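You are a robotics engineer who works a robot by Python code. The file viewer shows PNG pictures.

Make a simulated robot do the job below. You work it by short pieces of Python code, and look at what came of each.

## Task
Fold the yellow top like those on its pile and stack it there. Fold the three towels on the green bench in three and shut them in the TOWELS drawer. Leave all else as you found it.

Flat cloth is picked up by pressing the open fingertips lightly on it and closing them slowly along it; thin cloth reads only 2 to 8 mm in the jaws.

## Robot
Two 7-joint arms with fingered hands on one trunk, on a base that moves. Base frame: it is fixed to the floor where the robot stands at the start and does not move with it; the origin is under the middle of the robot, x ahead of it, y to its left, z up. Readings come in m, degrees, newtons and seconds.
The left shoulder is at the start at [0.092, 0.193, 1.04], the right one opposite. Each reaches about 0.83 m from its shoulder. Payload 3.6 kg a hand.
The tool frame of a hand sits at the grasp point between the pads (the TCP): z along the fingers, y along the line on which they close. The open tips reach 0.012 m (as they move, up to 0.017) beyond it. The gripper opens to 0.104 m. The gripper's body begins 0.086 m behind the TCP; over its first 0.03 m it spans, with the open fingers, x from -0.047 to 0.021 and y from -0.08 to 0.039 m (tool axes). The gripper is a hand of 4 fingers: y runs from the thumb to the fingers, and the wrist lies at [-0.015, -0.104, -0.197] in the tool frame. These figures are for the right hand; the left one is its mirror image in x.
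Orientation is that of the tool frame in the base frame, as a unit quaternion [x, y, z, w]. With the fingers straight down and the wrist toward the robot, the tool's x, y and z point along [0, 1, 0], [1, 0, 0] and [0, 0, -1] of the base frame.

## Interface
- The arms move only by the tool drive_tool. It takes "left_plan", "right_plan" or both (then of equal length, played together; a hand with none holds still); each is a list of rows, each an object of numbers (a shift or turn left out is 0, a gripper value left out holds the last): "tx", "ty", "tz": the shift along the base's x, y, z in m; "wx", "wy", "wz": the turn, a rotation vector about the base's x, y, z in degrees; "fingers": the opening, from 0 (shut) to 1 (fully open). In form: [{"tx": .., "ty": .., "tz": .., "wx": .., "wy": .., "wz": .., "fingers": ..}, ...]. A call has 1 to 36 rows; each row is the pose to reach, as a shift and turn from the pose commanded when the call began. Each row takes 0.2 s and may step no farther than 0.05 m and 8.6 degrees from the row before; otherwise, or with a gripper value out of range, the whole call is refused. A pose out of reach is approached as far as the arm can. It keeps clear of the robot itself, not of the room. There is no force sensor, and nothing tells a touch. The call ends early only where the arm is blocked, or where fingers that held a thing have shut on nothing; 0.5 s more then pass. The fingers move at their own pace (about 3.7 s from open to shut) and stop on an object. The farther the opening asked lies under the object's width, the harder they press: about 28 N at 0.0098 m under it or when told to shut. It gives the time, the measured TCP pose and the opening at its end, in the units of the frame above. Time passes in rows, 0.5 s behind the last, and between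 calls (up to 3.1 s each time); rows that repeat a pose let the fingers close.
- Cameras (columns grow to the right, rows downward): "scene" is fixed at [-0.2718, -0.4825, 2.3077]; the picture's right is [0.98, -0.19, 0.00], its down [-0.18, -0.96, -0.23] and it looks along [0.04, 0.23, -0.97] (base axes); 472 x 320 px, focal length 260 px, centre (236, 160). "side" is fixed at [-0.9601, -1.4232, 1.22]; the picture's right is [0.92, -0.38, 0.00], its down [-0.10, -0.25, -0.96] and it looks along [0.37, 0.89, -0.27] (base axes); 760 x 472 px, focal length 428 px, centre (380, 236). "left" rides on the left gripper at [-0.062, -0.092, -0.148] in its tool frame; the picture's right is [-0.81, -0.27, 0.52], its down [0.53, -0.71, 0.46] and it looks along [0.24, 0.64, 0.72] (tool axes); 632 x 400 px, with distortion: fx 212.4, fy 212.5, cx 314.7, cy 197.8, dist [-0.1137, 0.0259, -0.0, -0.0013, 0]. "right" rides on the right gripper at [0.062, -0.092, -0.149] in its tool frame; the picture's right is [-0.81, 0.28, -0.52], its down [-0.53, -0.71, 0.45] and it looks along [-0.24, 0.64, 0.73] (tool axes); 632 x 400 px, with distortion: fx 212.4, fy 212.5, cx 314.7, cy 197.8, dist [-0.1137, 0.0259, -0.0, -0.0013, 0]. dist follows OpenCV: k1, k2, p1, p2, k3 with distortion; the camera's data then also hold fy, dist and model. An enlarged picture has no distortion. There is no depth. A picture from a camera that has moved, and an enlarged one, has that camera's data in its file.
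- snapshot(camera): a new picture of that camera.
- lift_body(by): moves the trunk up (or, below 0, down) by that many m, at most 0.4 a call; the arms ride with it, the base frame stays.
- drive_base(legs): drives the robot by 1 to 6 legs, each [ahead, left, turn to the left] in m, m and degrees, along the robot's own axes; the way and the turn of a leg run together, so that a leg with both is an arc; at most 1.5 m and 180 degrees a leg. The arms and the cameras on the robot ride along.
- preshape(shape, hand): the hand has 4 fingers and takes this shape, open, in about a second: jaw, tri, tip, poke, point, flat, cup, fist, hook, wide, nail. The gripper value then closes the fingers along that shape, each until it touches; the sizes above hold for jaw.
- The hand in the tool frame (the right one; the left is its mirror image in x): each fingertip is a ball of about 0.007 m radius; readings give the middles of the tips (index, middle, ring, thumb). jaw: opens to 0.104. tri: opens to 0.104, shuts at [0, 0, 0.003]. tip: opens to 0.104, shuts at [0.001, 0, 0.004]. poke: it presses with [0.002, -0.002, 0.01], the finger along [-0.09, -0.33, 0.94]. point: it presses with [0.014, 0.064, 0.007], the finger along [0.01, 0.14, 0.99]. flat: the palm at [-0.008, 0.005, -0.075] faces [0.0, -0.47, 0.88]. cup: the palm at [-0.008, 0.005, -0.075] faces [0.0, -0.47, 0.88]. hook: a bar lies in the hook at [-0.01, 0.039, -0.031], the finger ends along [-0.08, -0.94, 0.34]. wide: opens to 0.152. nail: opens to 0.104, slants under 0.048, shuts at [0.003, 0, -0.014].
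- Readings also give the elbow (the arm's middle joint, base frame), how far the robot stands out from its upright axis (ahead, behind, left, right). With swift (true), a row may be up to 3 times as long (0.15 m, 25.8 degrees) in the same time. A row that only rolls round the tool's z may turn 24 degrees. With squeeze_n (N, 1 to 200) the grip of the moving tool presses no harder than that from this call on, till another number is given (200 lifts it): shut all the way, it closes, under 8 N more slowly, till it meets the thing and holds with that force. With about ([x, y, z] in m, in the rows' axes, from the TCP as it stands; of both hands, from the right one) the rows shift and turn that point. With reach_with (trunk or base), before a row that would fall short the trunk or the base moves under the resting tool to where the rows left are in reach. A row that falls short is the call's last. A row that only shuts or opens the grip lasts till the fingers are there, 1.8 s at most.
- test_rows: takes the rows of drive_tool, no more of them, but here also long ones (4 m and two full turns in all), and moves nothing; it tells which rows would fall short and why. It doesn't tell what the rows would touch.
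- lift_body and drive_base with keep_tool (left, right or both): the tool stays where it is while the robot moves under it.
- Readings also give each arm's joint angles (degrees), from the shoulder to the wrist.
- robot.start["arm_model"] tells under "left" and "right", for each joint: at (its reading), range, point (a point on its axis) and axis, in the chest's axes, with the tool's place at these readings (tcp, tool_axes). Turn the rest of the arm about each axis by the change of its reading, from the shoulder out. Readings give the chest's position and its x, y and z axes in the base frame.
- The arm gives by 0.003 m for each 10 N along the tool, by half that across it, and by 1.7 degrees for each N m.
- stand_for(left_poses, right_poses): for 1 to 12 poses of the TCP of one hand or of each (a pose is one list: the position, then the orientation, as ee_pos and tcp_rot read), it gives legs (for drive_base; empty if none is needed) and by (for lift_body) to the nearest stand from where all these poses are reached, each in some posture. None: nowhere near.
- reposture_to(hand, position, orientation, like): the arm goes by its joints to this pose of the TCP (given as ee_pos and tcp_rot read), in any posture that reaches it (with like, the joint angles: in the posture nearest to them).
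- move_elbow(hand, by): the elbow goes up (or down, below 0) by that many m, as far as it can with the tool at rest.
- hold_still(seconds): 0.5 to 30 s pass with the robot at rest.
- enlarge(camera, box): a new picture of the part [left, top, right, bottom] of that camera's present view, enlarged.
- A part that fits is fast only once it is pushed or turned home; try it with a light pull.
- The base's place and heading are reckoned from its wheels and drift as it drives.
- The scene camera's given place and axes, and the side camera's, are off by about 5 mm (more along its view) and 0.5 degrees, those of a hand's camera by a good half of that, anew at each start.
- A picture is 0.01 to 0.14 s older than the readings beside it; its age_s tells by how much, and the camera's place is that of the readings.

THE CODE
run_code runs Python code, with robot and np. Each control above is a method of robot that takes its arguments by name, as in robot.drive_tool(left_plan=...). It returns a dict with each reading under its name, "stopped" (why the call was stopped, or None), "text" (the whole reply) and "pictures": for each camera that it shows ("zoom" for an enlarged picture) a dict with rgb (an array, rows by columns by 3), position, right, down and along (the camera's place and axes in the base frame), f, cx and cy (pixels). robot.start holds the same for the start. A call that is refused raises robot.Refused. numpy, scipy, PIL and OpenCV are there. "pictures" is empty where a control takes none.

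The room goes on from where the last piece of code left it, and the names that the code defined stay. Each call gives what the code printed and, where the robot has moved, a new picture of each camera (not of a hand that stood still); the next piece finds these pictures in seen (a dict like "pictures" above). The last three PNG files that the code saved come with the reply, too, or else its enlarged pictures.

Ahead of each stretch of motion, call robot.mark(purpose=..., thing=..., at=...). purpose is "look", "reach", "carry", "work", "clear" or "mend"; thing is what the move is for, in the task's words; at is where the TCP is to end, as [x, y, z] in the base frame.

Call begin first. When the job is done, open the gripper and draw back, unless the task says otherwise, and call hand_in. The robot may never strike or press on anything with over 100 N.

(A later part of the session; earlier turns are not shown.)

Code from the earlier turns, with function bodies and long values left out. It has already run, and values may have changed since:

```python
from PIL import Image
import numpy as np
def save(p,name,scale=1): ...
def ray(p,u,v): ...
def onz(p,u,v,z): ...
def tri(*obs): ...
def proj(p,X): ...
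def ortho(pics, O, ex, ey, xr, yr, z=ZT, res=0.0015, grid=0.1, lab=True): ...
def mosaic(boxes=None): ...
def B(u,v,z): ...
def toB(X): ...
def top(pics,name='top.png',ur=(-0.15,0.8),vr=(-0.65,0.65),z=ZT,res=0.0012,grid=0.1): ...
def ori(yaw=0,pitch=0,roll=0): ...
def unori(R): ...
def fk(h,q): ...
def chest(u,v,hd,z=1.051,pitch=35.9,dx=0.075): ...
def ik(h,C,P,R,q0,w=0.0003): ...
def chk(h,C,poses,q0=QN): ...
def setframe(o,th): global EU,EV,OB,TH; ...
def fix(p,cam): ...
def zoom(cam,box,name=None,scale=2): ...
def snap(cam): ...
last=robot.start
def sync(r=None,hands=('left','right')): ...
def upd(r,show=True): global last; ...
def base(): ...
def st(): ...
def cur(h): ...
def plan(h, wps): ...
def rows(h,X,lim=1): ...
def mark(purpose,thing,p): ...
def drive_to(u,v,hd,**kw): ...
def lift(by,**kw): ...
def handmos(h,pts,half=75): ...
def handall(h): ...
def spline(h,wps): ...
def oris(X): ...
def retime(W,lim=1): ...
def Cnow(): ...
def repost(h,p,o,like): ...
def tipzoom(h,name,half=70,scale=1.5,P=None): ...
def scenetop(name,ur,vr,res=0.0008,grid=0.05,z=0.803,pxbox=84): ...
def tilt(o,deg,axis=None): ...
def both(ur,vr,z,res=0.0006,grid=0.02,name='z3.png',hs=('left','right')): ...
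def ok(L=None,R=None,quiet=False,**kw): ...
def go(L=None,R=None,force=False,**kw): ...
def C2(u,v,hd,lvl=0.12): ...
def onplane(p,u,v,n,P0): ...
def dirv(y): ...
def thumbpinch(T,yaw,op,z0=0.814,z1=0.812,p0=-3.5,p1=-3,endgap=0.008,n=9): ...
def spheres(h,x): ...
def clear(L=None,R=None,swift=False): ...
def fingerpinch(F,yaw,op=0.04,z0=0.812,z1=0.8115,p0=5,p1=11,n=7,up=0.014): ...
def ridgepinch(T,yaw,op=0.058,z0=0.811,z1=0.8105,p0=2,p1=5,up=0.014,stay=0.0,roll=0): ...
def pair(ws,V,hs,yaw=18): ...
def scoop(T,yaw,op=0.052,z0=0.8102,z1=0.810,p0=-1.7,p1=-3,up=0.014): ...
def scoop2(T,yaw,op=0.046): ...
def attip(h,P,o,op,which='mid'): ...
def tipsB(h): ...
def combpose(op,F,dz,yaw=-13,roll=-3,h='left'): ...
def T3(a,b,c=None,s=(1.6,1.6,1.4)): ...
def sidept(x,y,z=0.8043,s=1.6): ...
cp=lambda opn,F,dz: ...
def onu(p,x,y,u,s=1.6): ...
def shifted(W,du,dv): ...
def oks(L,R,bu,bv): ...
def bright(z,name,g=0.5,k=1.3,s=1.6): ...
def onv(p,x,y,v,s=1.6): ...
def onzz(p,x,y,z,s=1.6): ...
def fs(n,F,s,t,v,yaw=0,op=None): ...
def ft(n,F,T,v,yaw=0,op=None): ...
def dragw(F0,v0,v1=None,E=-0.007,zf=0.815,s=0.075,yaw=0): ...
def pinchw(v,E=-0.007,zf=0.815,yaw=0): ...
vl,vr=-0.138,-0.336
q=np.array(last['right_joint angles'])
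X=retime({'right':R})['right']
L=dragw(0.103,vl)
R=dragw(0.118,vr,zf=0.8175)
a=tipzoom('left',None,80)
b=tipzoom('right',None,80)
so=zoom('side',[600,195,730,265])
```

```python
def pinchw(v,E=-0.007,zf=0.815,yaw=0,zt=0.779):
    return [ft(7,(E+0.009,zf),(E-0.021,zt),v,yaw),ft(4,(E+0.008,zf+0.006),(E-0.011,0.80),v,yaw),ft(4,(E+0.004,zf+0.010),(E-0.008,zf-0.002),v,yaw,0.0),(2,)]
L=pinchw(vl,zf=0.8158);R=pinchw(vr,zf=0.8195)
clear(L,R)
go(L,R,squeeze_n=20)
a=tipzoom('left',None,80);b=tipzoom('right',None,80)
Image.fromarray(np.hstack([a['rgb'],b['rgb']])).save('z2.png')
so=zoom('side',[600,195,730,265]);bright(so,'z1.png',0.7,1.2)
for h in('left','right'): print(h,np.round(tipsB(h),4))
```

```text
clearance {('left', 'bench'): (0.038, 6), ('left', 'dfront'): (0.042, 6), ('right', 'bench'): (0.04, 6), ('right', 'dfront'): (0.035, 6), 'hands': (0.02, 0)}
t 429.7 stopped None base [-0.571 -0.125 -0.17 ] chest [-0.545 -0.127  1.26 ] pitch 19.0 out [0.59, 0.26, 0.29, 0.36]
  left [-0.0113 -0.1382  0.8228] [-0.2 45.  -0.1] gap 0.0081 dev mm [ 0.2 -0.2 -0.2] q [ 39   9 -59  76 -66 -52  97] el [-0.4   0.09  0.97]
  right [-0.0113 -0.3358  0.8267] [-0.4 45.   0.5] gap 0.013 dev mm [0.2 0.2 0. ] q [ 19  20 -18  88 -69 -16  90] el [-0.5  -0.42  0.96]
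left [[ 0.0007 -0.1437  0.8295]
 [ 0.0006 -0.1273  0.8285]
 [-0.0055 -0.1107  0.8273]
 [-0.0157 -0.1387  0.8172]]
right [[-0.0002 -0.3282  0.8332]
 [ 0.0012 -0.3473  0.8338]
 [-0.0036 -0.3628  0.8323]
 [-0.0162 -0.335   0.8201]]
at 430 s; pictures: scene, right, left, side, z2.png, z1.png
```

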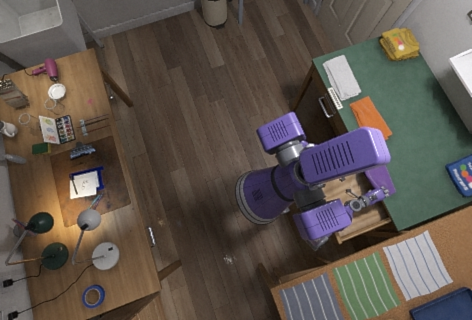

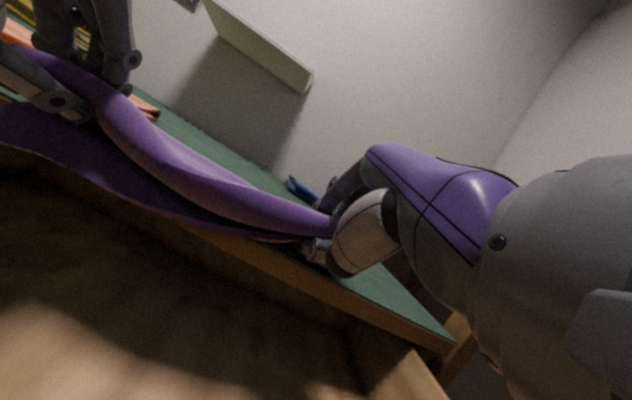

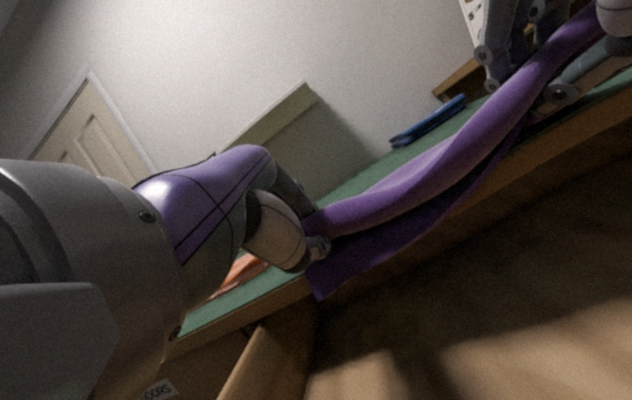

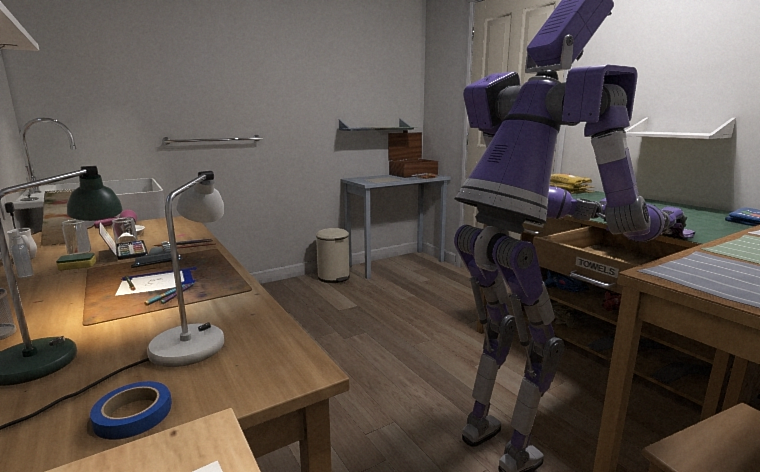

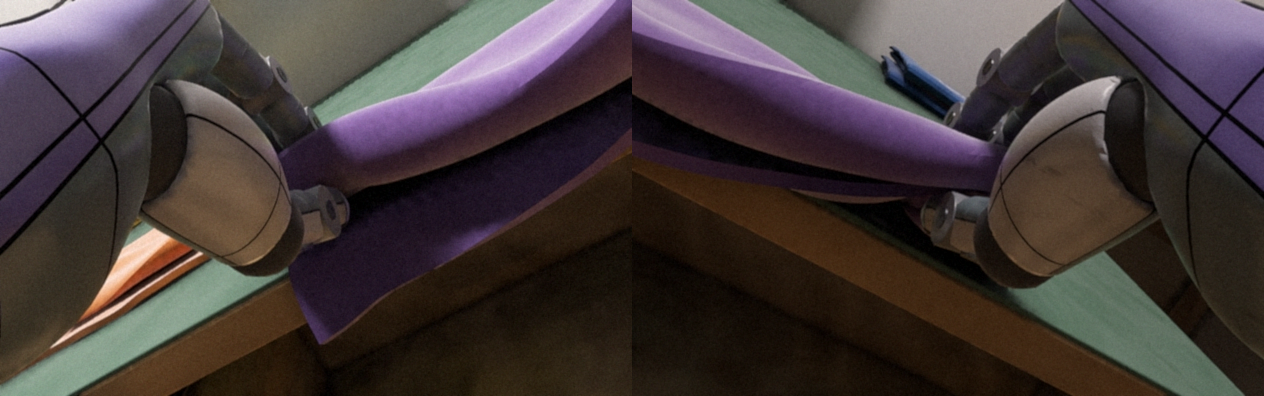

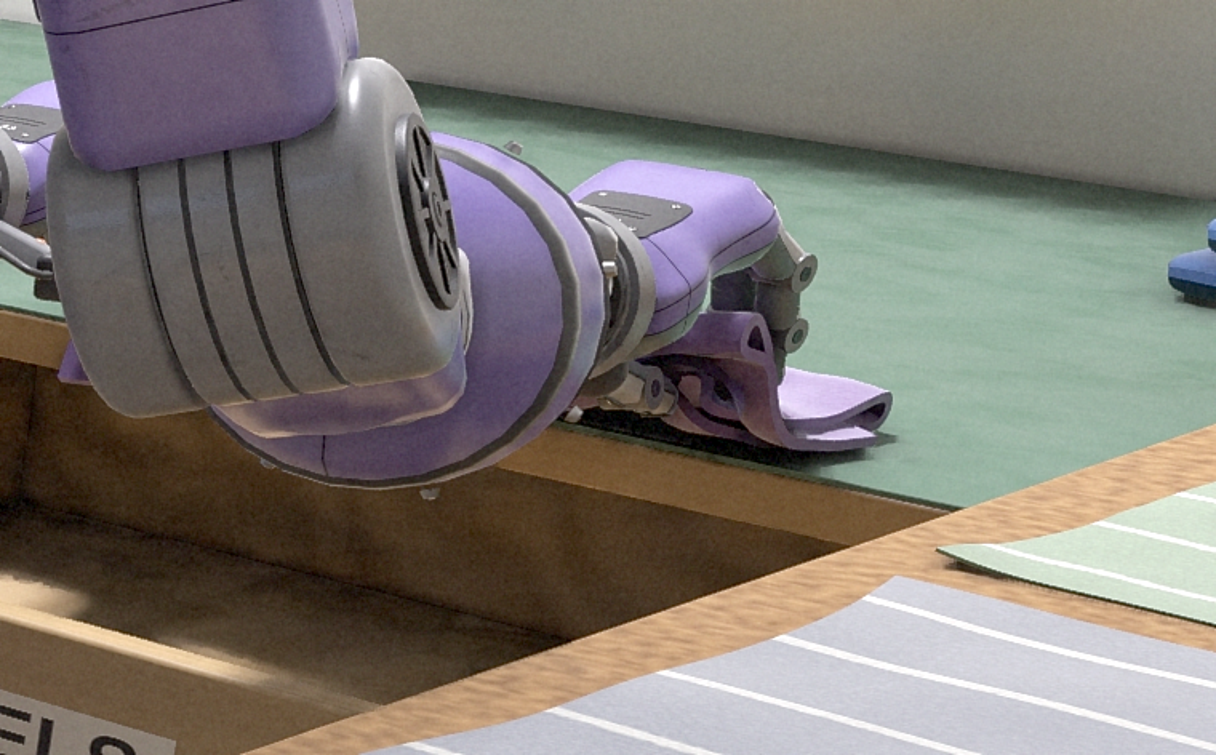

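```python
oa=zoom('left',[270,170,470,320]);bright(oa,'z1.png',0.55,1.4,1.6)
ob=zoom('right',[0,60,260,260]);bright(ob,'z2.png',0.55,1.4,1.6)
so=zoom('side',[590,205,650,250]);bright(so,'z3.png',0.6,1.3,1.4)
```

```text
at 430 s; pictures: z1.png, z2.png, z3.png
```

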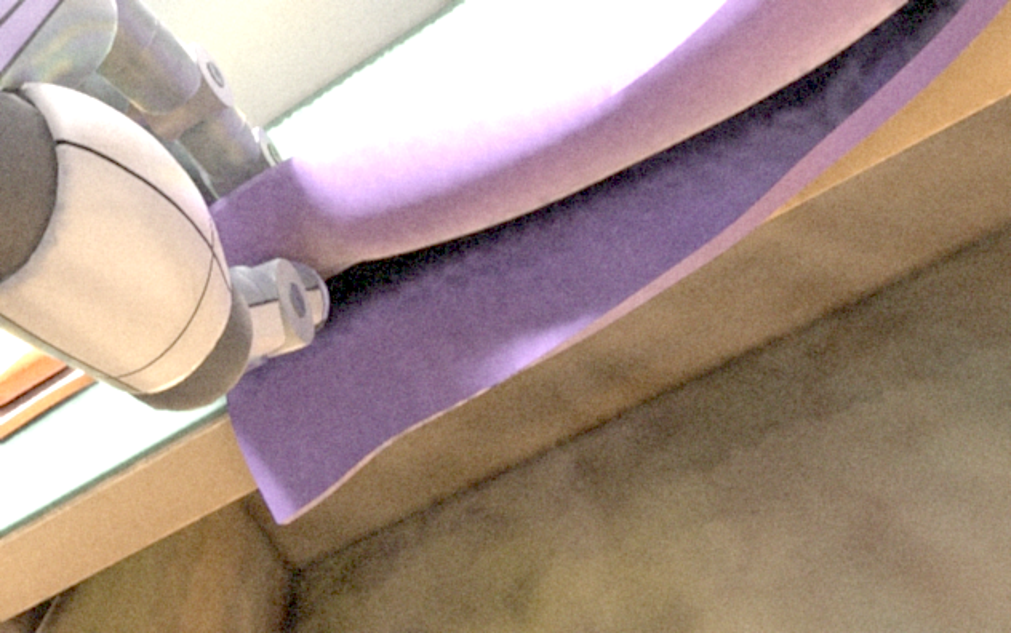

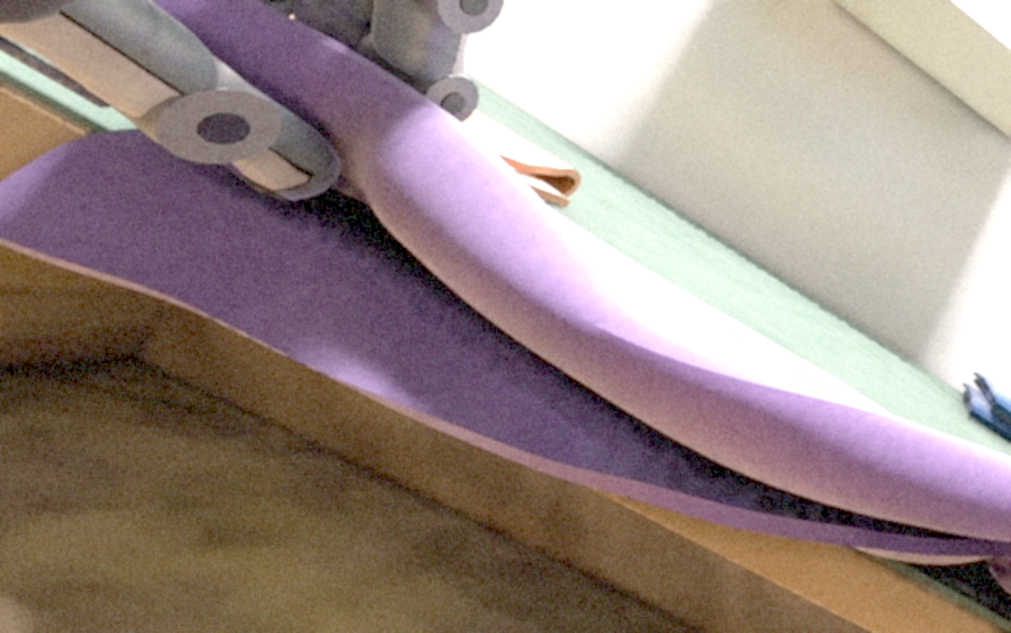

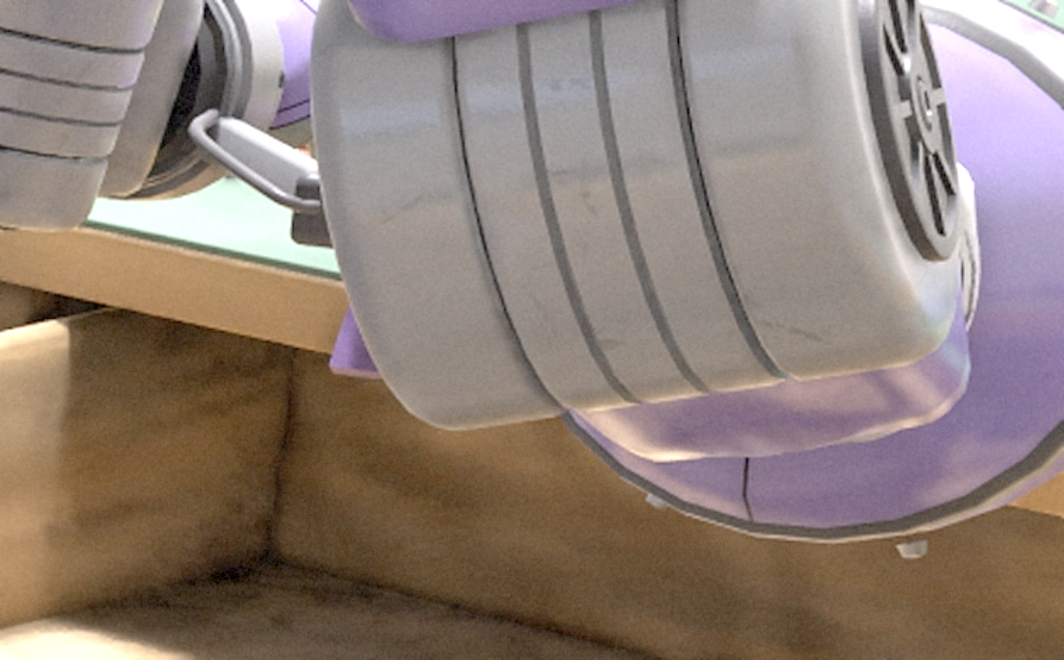

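```python
def curve3(pa,A,pb,Bc,sa=1.6,sb=1.6):
    Bc=np.array(Bc,float);t=np.linspace(0,len(Bc)-1,200);Bx=np.interp(t,range(len(Bc)),Bc[:,0]);By=np.interp(t,range(len(Bc)),Bc[:,1])
    for a in A:
        r=[tri((pa,a[0]/sa,a[1]/sa),(pb,x/sb,y/sb)) for x,y in zip(Bx,By)];k=int(np.argmin([e[1][0] for e in r]));print(a,toB(r[k][0]).round(4),r[k][1],int(Bx[k]))
X,e=tri((oa,280/1.6,522/1.6),(so,330/1.4,370/1.4));print('corner',toB(X).round(4),e)
T3((385,443),(160,296),None,(1.6,1.6,1.4));T3((520,360),(340,370),None,(1.6,1.6,1.4))
print('bench edge',onzz(oa,0,535,0.801),onzz(oa,225,400,0.801),onzz(ob,0,75,0.801))
print('drawer back corner',onzz(oa,292,570,0.679),onzz(so,272,560,0.679,1.4))
```

```text
corner [-0.0274 -0.1128  0.7785] [0.0003, 0.0003]
hands [-0.0289 -0.1433  0.7837] [0.0004, 0.0004] 
hands [-0.031  -0.1761  0.7875] [0.0001, 0.0001] 
bench edge [-0.0138 -0.0401  0.801 ] [-0.0084 -0.109   0.801 ] [-0.0119 -0.09    0.801 ]
drawer back corner [ 0.1178 -0.0243  0.679 ] [ 0.1159 -0.0232  0.679 ]
at 430 s; pictures: none, as the robot has not moved
```

```python
L1=[ft(6,(0.008,0.836),(-0.030,0.812),vl),ft(7,(0.014,0.822),(-0.060,0.797),vl),ft(3,(0.014,0.816),(-0.058,0.772),vl)]
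def pinch2(v,E=-0.008,zf=0.816,F=0.022,yaw=0):
    return [ft(4,(E+F,zf),(E-0.024,0.768),v,yaw),ft(3,(E+F,zf),(E-0.009,0.769),v,yaw),ft(4,(E+0.013,zf+0.007),(E-0.0095,0.79),v,yaw),ft(3,(E+0.008,zf+0.010),(E-0.010,0.803),v,yaw),ft(4,(E+0.003,zf+0.012),(E-0.009,zf-0.001),v,yaw,0.0),(2,)]
ok(L1+pinch2(vl));clear(L1+pinch2(vl),[(30,)])
mark('mend','purple towel',pinch2(vl)[-2][1])
go(L1,None)
oa=zoom('left',[270,170,470,320]);bright(oa,'z1.png',0.55,1.4,1.6)
ob=zoom('right',[0,60,260,260]);bright(ob,'z2.png',0.55,1.4,1.6)
so=zoom('side',[590,205,650,250]);bright(so,'z3.png',0.6,1.3,1.4)
```

```text
36 rows: every row is in reach
clearance {('left', 'bench'): (0.029, 22), ('left', 'dfront'): (0.032, 22), 'hands': (0.02, 0)}
t 433.5 stopped None base [-0.571 -0.125 -0.17 ] chest [-0.546 -0.127  1.261] pitch 18.9 out [0.6, 0.26, 0.29, 0.36]
  left [-0.0237 -0.1379  0.7978] [-0.3 31.6  0.1] gap 0.0716 dev mm [-0.   0.1  0.1] q [ 39   9 -55  79 -46 -51  80] el [-0.4   0.09  0.97]
  right [-0.0115 -0.3357  0.8265] [-0.3 45.   0.2] gap 0.0076 dev mm [ 0.   0.3 -0.2] q [ 19  20 -18  88 -69 -16  90] el [-0.5  -0.42  0.96]
at 434 s; pictures: scene, right, left, side, z1.png, z2.png, z3.png
```

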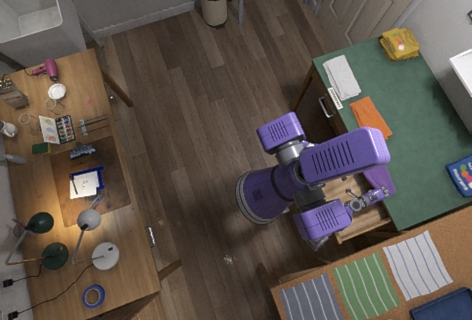

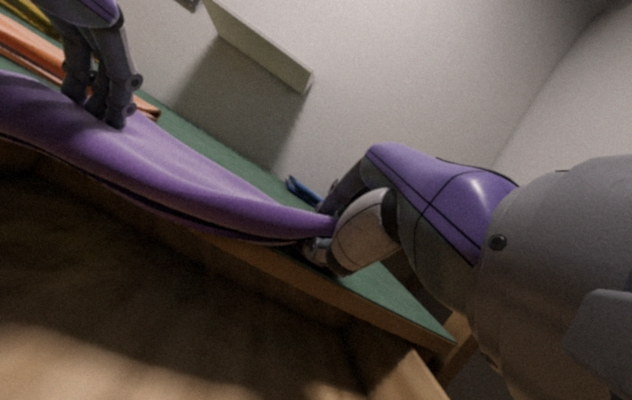

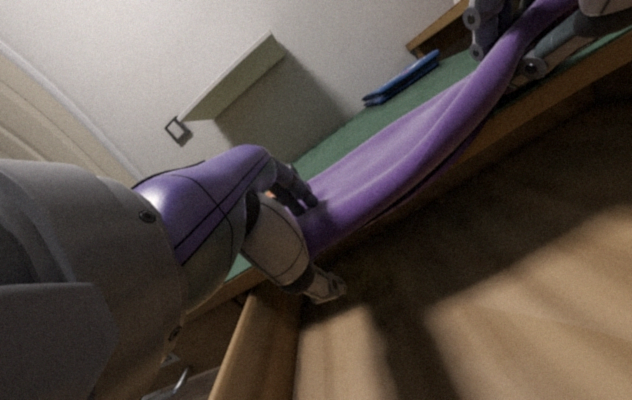

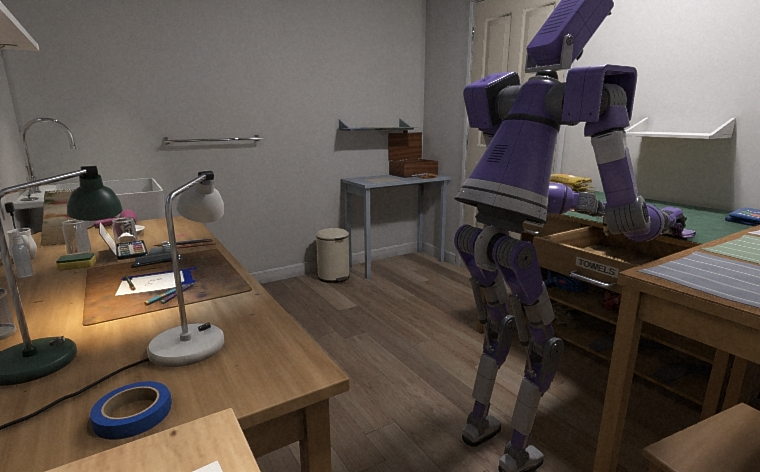

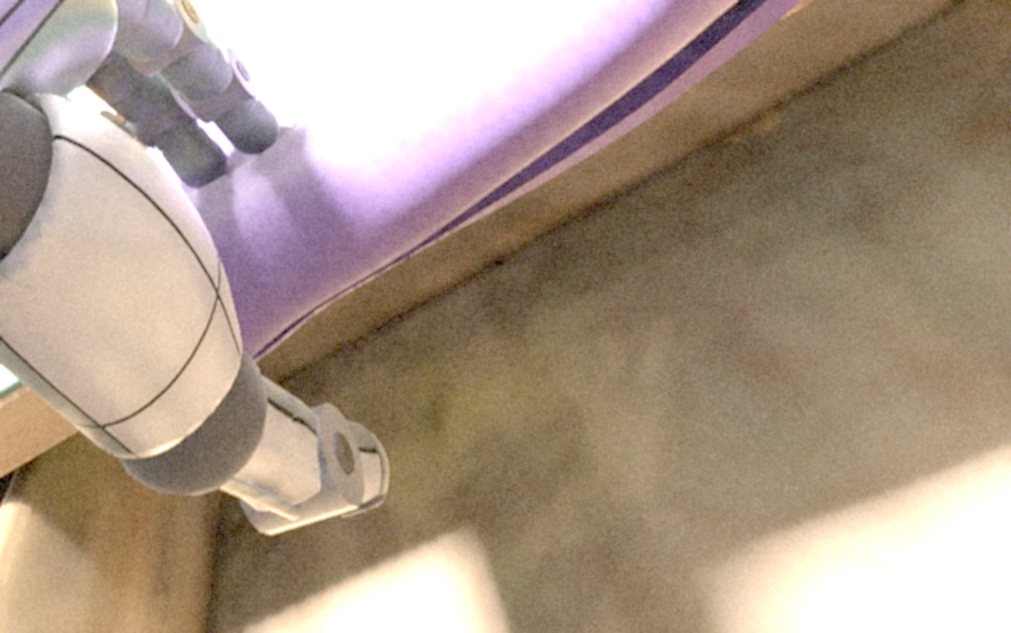

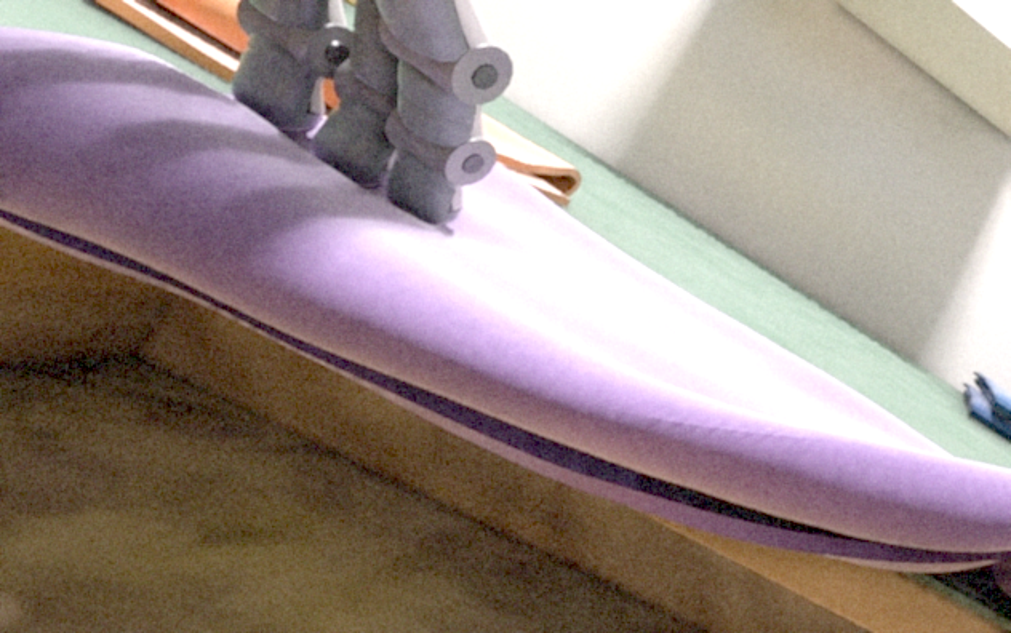

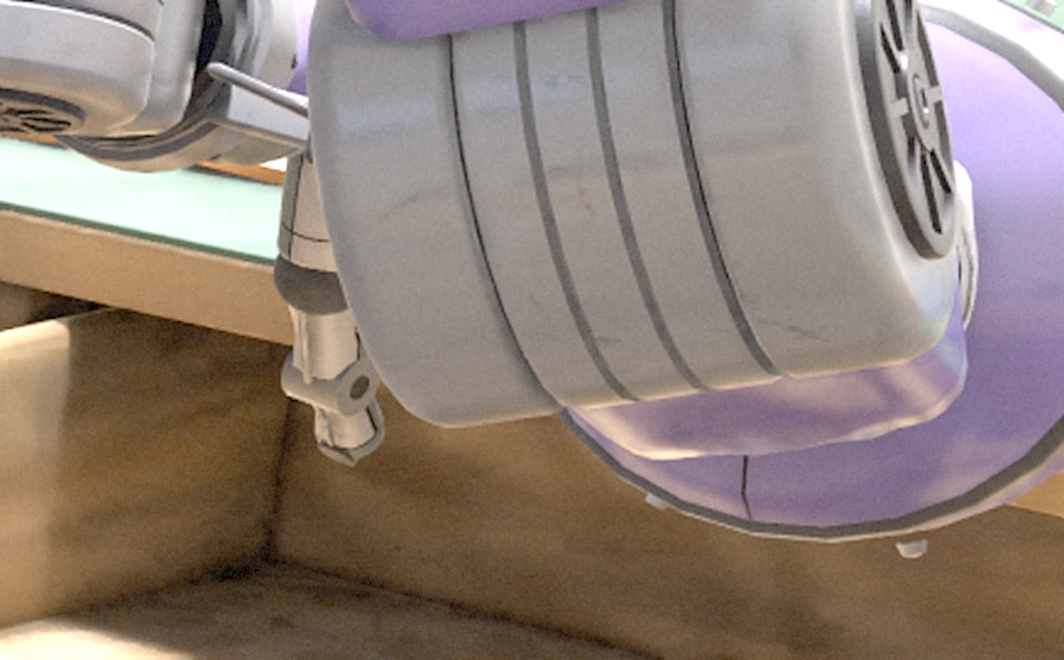

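```python
L=pinch2(vl);L[1]=ft(3,(0.014,0.816),(-0.0155,0.768),vl);L[2]=ft(4,(0.005,0.823),(-0.017,0.79),vl)
go(L,None)
oa=zoom('left',[270,170,470,320]);bright(oa,'z1.png',0.55,1.4,1.6)
ob=zoom('right',[0,60,260,260]);bright(ob,'z2.png',0.55,1.4,1.6)
for h in('left','right'): print(h,np.round(tipsB(h),4))
```

```text
t 437.6 stopped None base [-0.571 -0.125 -0.17 ] chest [-0.546 -0.127  1.261] pitch 18.9 out [0.59, 0.26, 0.29, 0.36]
  left [-0.0134 -0.1382  0.8246] [-0.2 47.3  0. ] gap 0.0135 dev mm [ 0.2 -0.2  0. ] q [ 38   9 -58  75 -71 -51 100] el [-0.41  0.09  0.96]
  right [-0.0114 -0.3358  0.8264] [-0.3 45.   0.2] gap 0.0076 dev mm [ 0.1  0.2 -0.3] q [ 19  20 -18  88 -69 -16  91] el [-0.5  -0.42  0.96]
left [[-0.0002 -0.1445  0.8336]
 [-0.0009 -0.1289  0.8335]
 [-0.0047 -0.1111  0.8319]
 [-0.0153 -0.1398  0.8223]]
right [[-0.0008 -0.3317  0.8326]
 [ 0.0014 -0.3474  0.8317]
 [-0.0048 -0.3639  0.8309]
 [-0.0155 -0.3352  0.8191]]
at 438 s; pictures: scene, left, side, z1.png, z2.png
```

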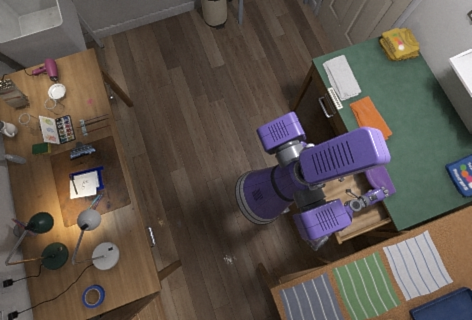

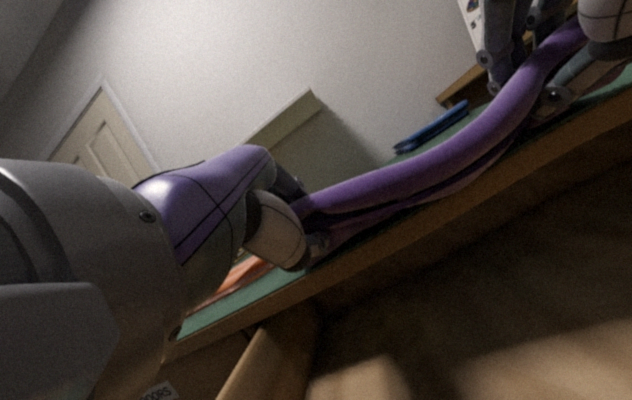

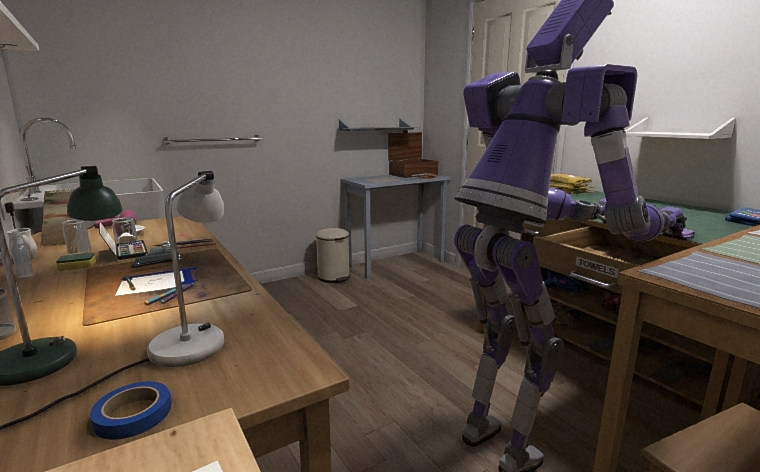

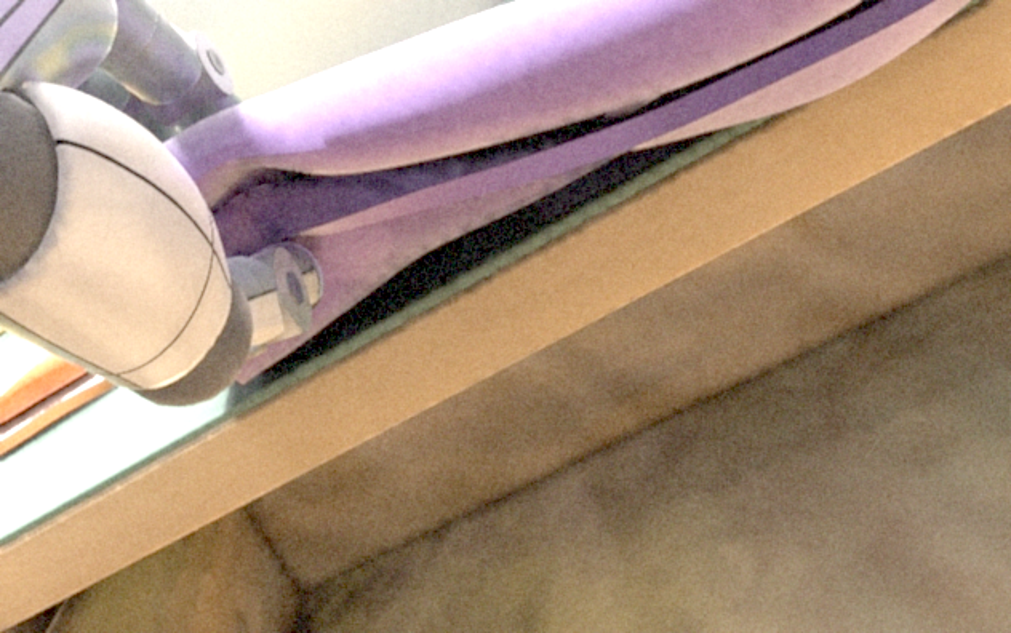

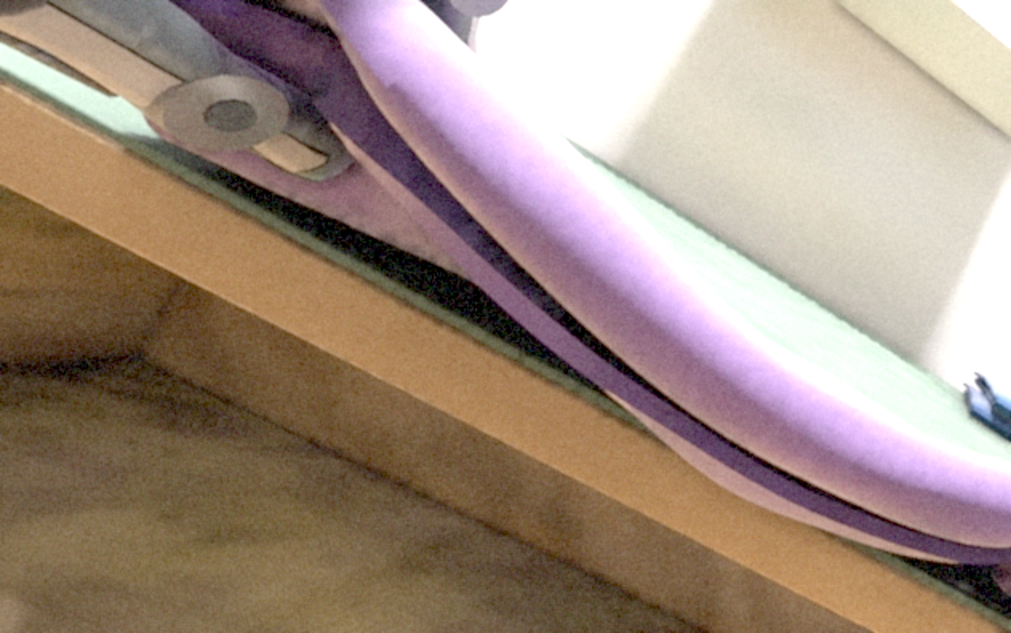

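```python
V=-0.237;hs=0.1005
L,R=pair([(3,-0.05,0.85,46),(3,-0.098,0.852,46),(4,-0.085,0.795,46)],V,hs,0)
ok(L,R);clear(L,R)
mark('carry','purple towel',(-0.10,V-hs,0.712))
go(L,R)
so=zoom('side',[570,195,720,290]);bright(so,'z1.png',0.7,1.2)
zoom('scene',[330,150,410,240],'z2.png',1.5)
for h in('left','right'): print(h,np.round(tipsB(h),4))
```

```text
10 rows: every row is in reach
clearance {('left', 'dfront'): (0.024, 9), ('right', 'dfront'): (0.024, 9), 'hands': (0.022, 0)}
t 440.1 stopped None base [-0.571 -0.125 -0.17 ] chest [-0.546 -0.127  1.261] pitch 18.9 out [0.51, 0.26, 0.3, 0.36]
  left [-0.084  -0.1366  0.7953] [-0.2 45.9  0. ] gap 0.0132 dev mm [ 1.  -0.1  0.3] q [ 29  12 -60  81 -76 -56 101] el [-0.46  0.1   0.95]
  right [-0.0845 -0.3374  0.7951] [-0.1 45.7  0. ] gap 0.0076 dev mm [0.5 0.1 0.1] q [  7  21 -17  92 -98 -18 118] el [-0.56 -0.42  0.96]
left [[-0.0706 -0.1429  0.804 ]
 [-0.0714 -0.1273  0.8039]
 [-0.0752 -0.1095  0.8024]
 [-0.086  -0.1382  0.793 ]]
right [[-0.074  -0.3333  0.8014]
 [-0.0718 -0.349   0.8006]
 [-0.078  -0.3655  0.7998]
 [-0.0886 -0.3369  0.7878]]
at 442 s; pictures: scene, right, left, side, z1.png, z2.png
```

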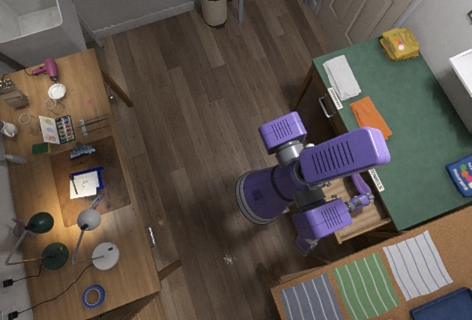

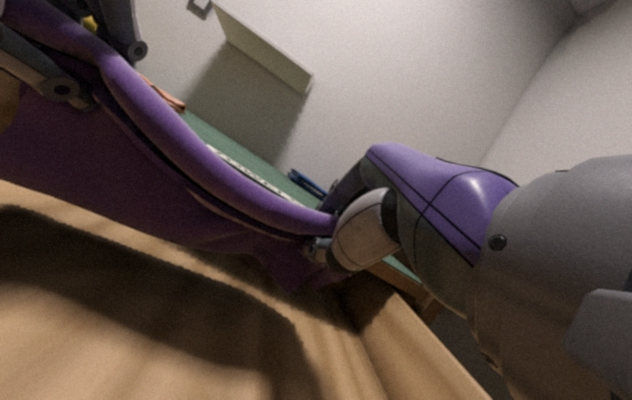

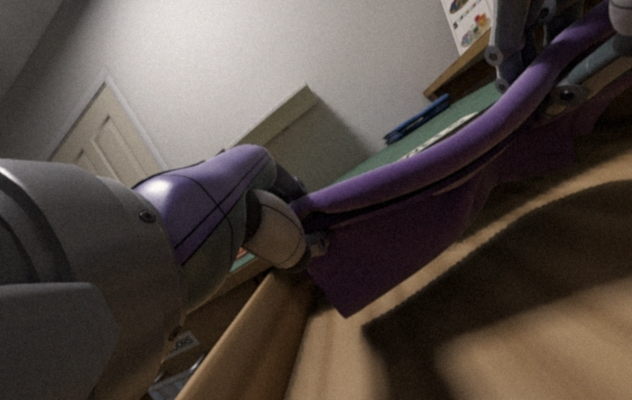

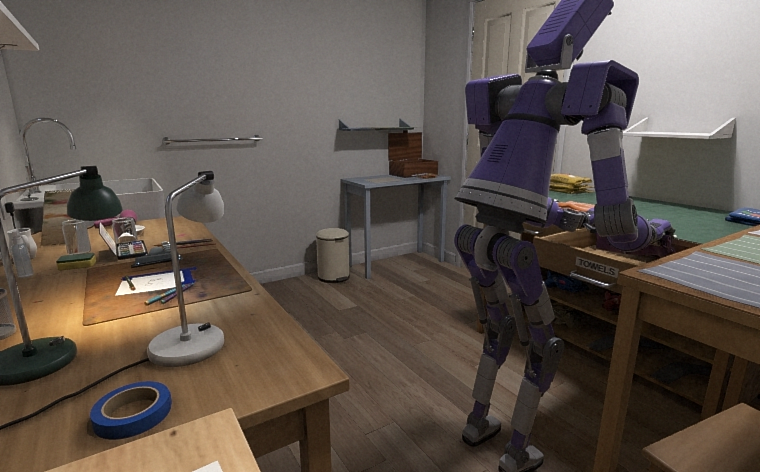

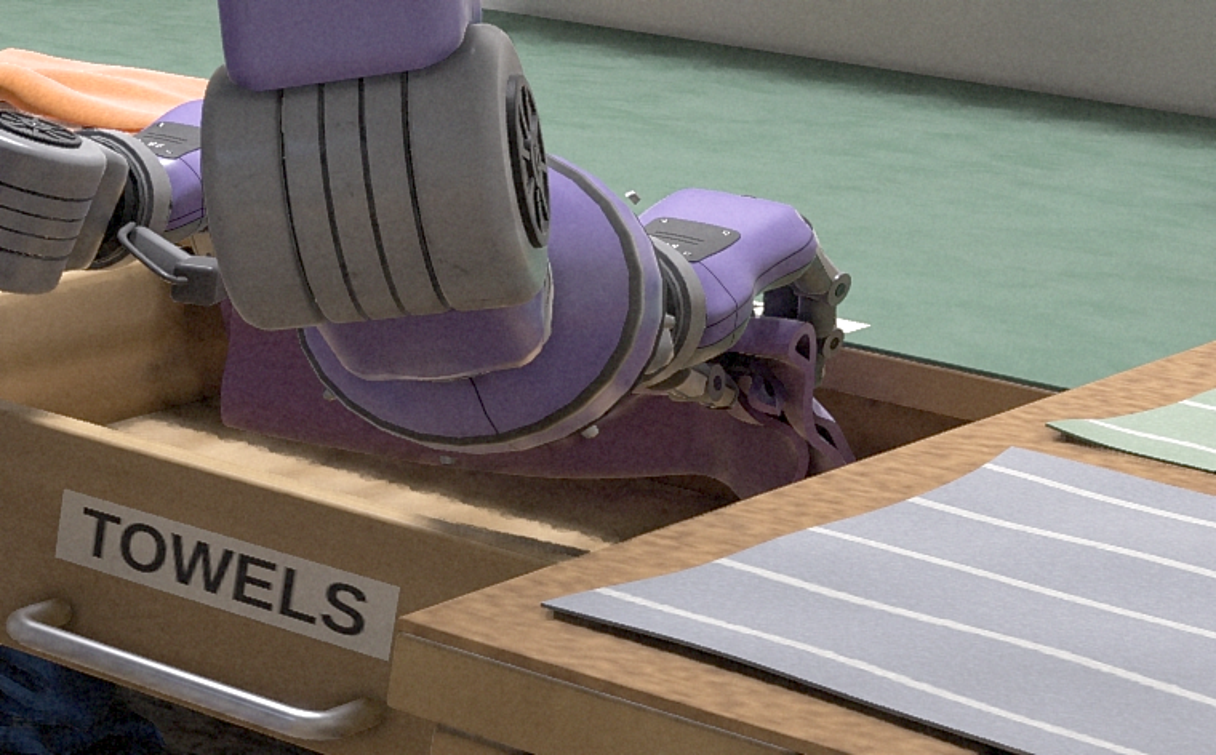

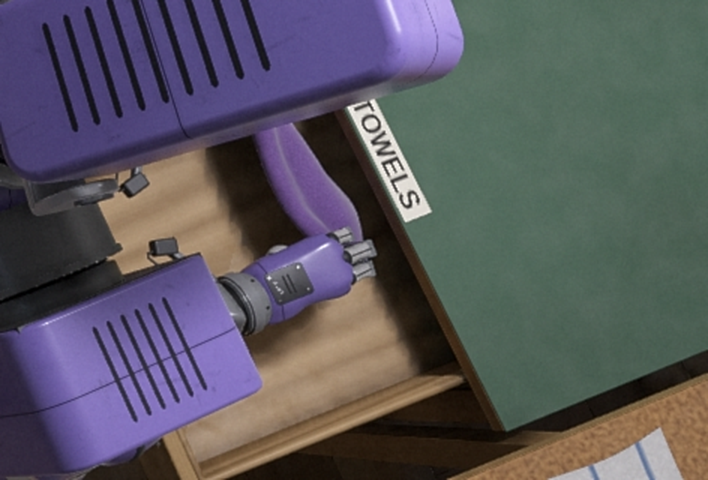

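```python
pl=snap('left');pr=snap('right')
X,e=tri((pl,345,317),(so,222/1.6,424/1.6));print('left bottom',toB(X).round(4),e)
oa=zoom('left',[300,80,632,340]);bright(oa,'z1.png',0.5,1.6,1.6)
ob=zoom('right',[0,80,360,340]);bright(ob,'z2.png',0.5,1.6,1.6)
```

```text
left bottom [-0.076  -0.1109  0.7102] [0.0001, 0.0001]
at 442 s; pictures: z1.png, z2.png
```

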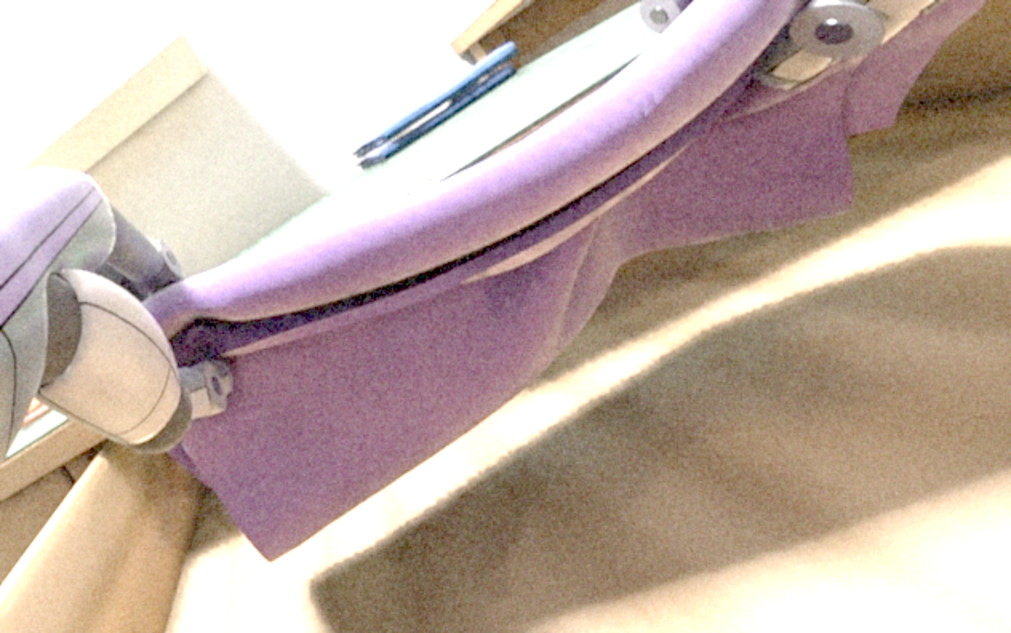

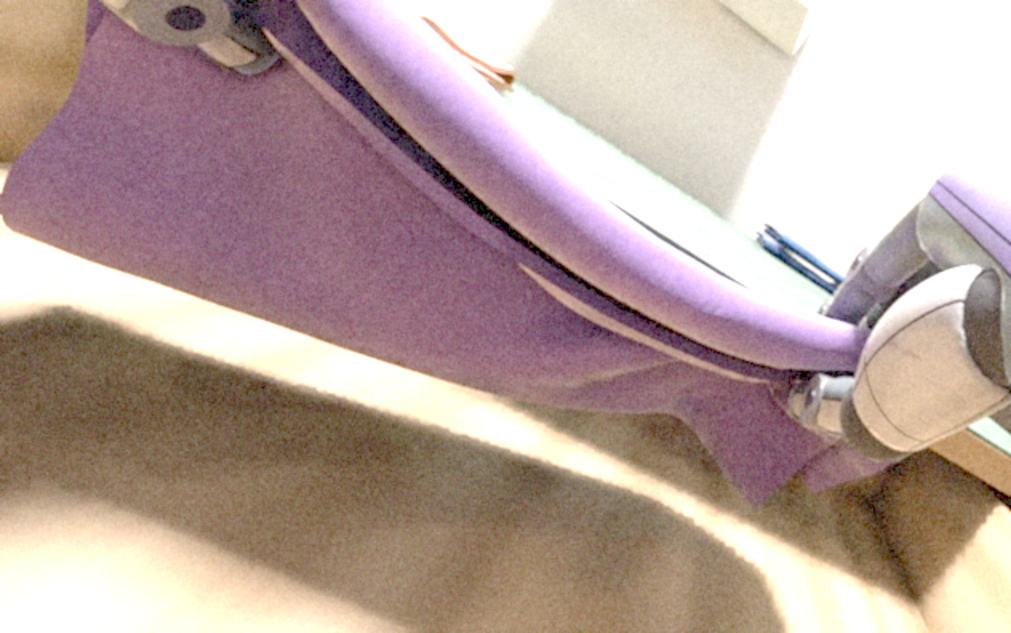

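```python
T3((852,210),(757,505),None,(1.6,1.6,1.6));T3((620,265),(675,415),None,(1.6,1.6,1.6))
L,R=pair([(3,-0.044,0.780,42),(2,-0.055,0.757,36),(3,-0.095,0.729,24),(3,-0.128,0.709,17)],V,hs,0)
ok(L,R);clear(L,R)
go(L,R)
oa=zoom('left',[250,60,632,340]);bright(oa,'z1.png',0.55,1.4,1.6)
ob=zoom('right',[0,60,382,340]);bright(ob,'z2.png',0.55,1.4,1.6)
zoom('scene',[330,150,410,240],'z3.png',1.5)
```

```text
hands [-0.0415 -0.3669  0.7132] [0.0002, 0.0002] 
hands [-0.003  -0.3127  0.7181] [0.0006, 0.0006] 
11 rows: every row is in reach
clearance {('left', 'bench'): (0.026, 4), ('left', 'dfront'): (0.029, 0), ('right', 'bench'): (0.026, 4), ('right', 'dfront'): (0.029, 0), 'hands': (0.023, 6)}
t 444.6 stopped None base [-0.571 -0.125 -0.17 ] chest [-0.546 -0.127  1.261] pitch 19.0 out [0.49, 0.26, 0.3, 0.44]
  left [-0.1281 -0.1361  0.7089] [-0.2 16.8  0.1] gap 0.0119 dev mm [-0.1  0.4 -0.1] q [ 28  10 -56  82 -39 -54  76] el [-0.46  0.1   0.95]
  right [-0.1279 -0.3375  0.7089] [-0.2 17.   0.2] gap 0.0065 dev mm [ 0.1 -0.  -0.1] q [ 17  35 -37  92 -26 -33  69] el [-0.51 -0.48  0.99]
at 445 s; pictures: scene, right, left, side, z1.png, z2.png, z3.png
```

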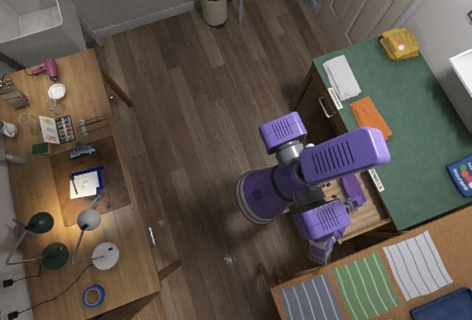

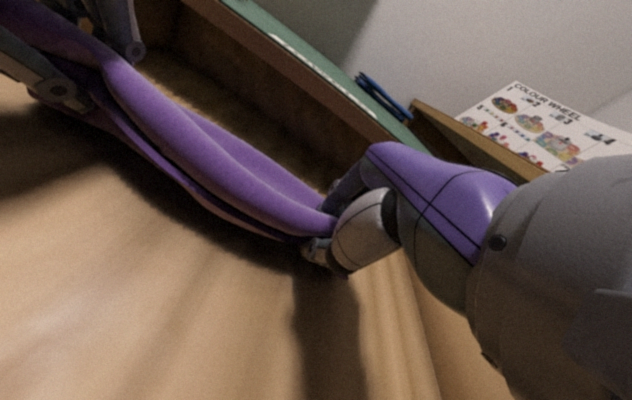

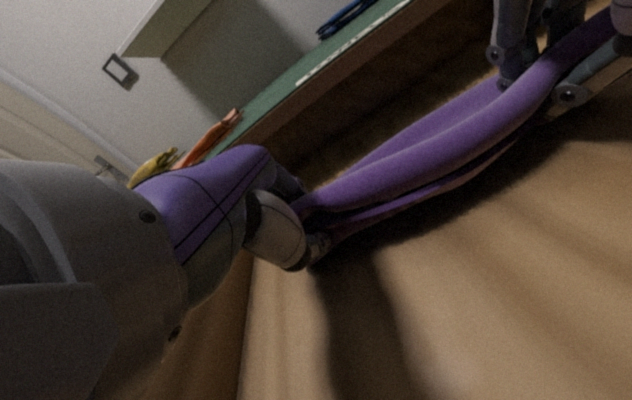

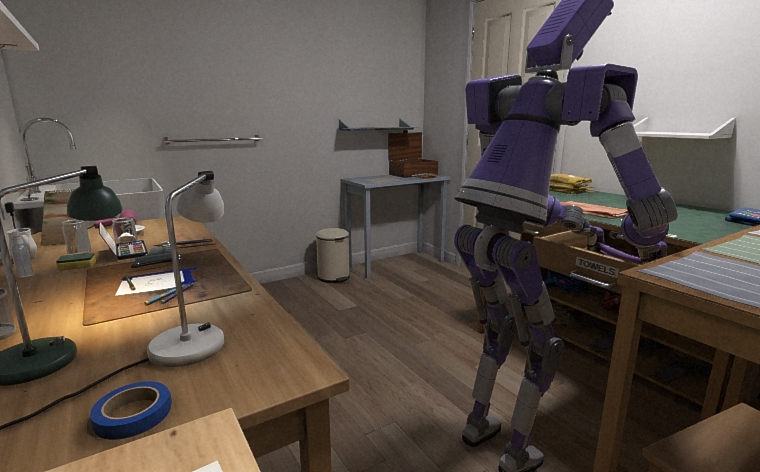

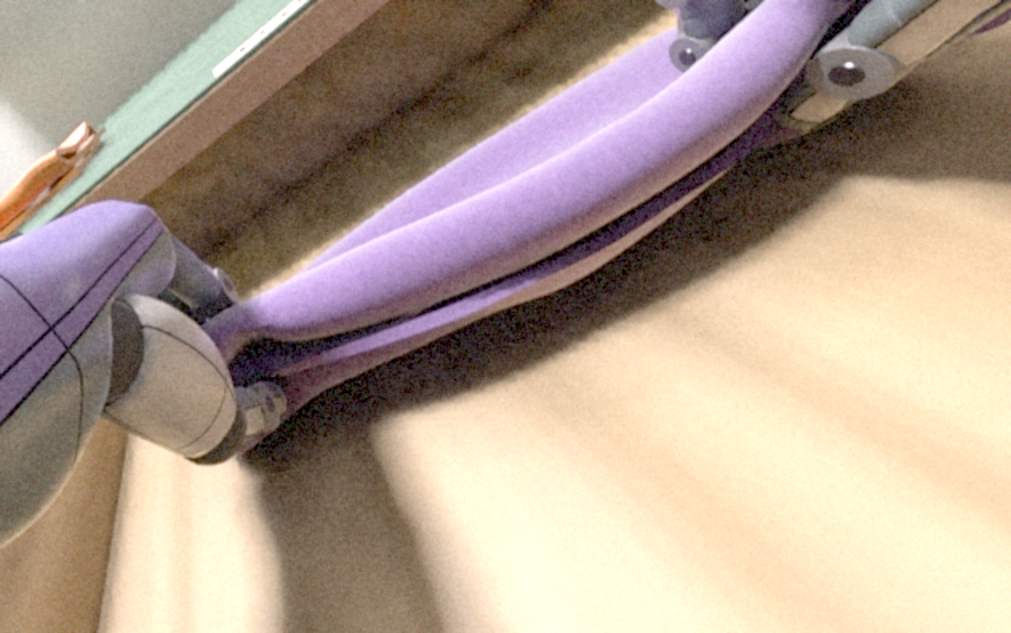

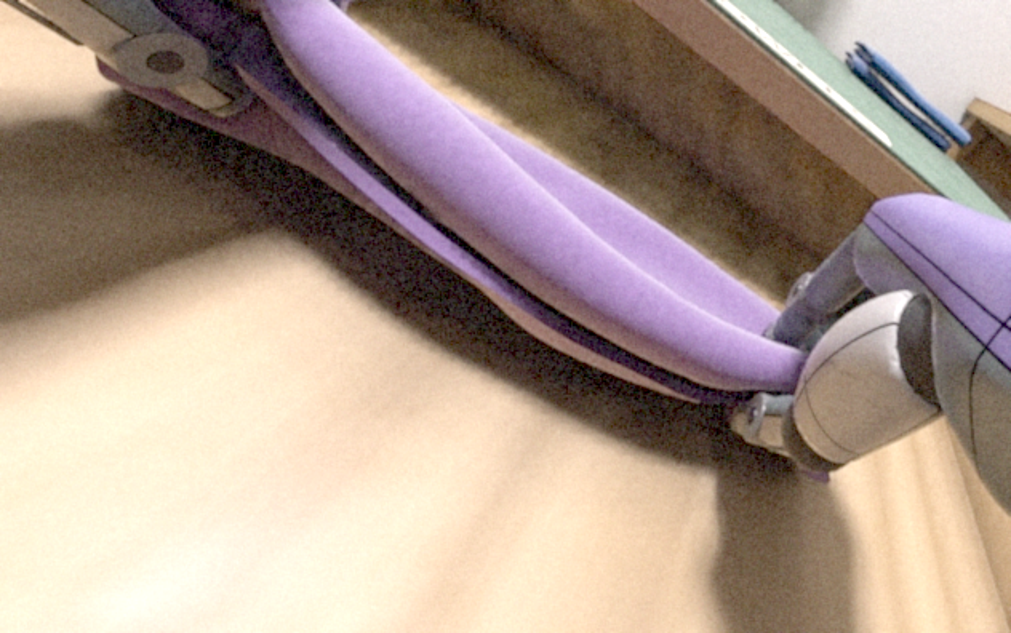

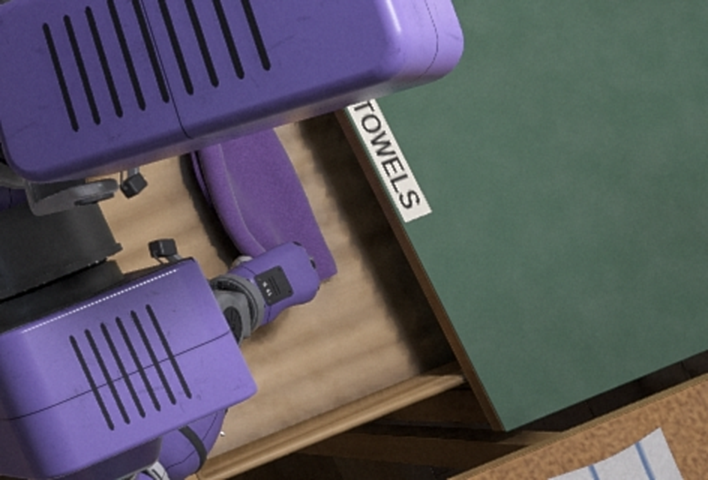

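```python
L,R=pair([(5,-0.136,0.708,17,0.026),(4,-0.178,0.716,14,0.036),(3,-0.18,0.765,7,0.028)],V,hs,0)
ok(L,R);clear(L,R)
mark('clear','purple towel',R[-1][1])
go(L,R)
P=both((-0.32,0.02),(-0.44,-0.04),0.695,0.0006,name='z3.png')
```

```text
12 rows: every row is in reach
clearance {('left', 'dfront'): (0.033, 7), ('right', 'dfront'): (0.033, 7), 'hands': (0.023, 9)}
t 447.5 stopped None base [-0.571 -0.125 -0.17 ] chest [-0.545 -0.126  1.261] pitch 19.0 out [0.45, 0.26, 0.31, 0.49]
  left [-0.1792 -0.1362  0.7648] [-0.2  6.9 -0.2] gap 0.0267 dev mm [ 0.8  0.3 -0.2] q [ 26  14 -55 103 -24 -72  61] el [-0.47  0.12  0.95]
  right [-0.1803 -0.3371  0.7648] [-0.3  7.1 -0.1] gap 0.0278 dev mm [-0.3  0.4 -0.2] q [ 16  47 -39 114  -6 -52  62] el [-0.52 -0.53  1.03]
at 448 s; pictures: scene, right, left, side, z3.png
```

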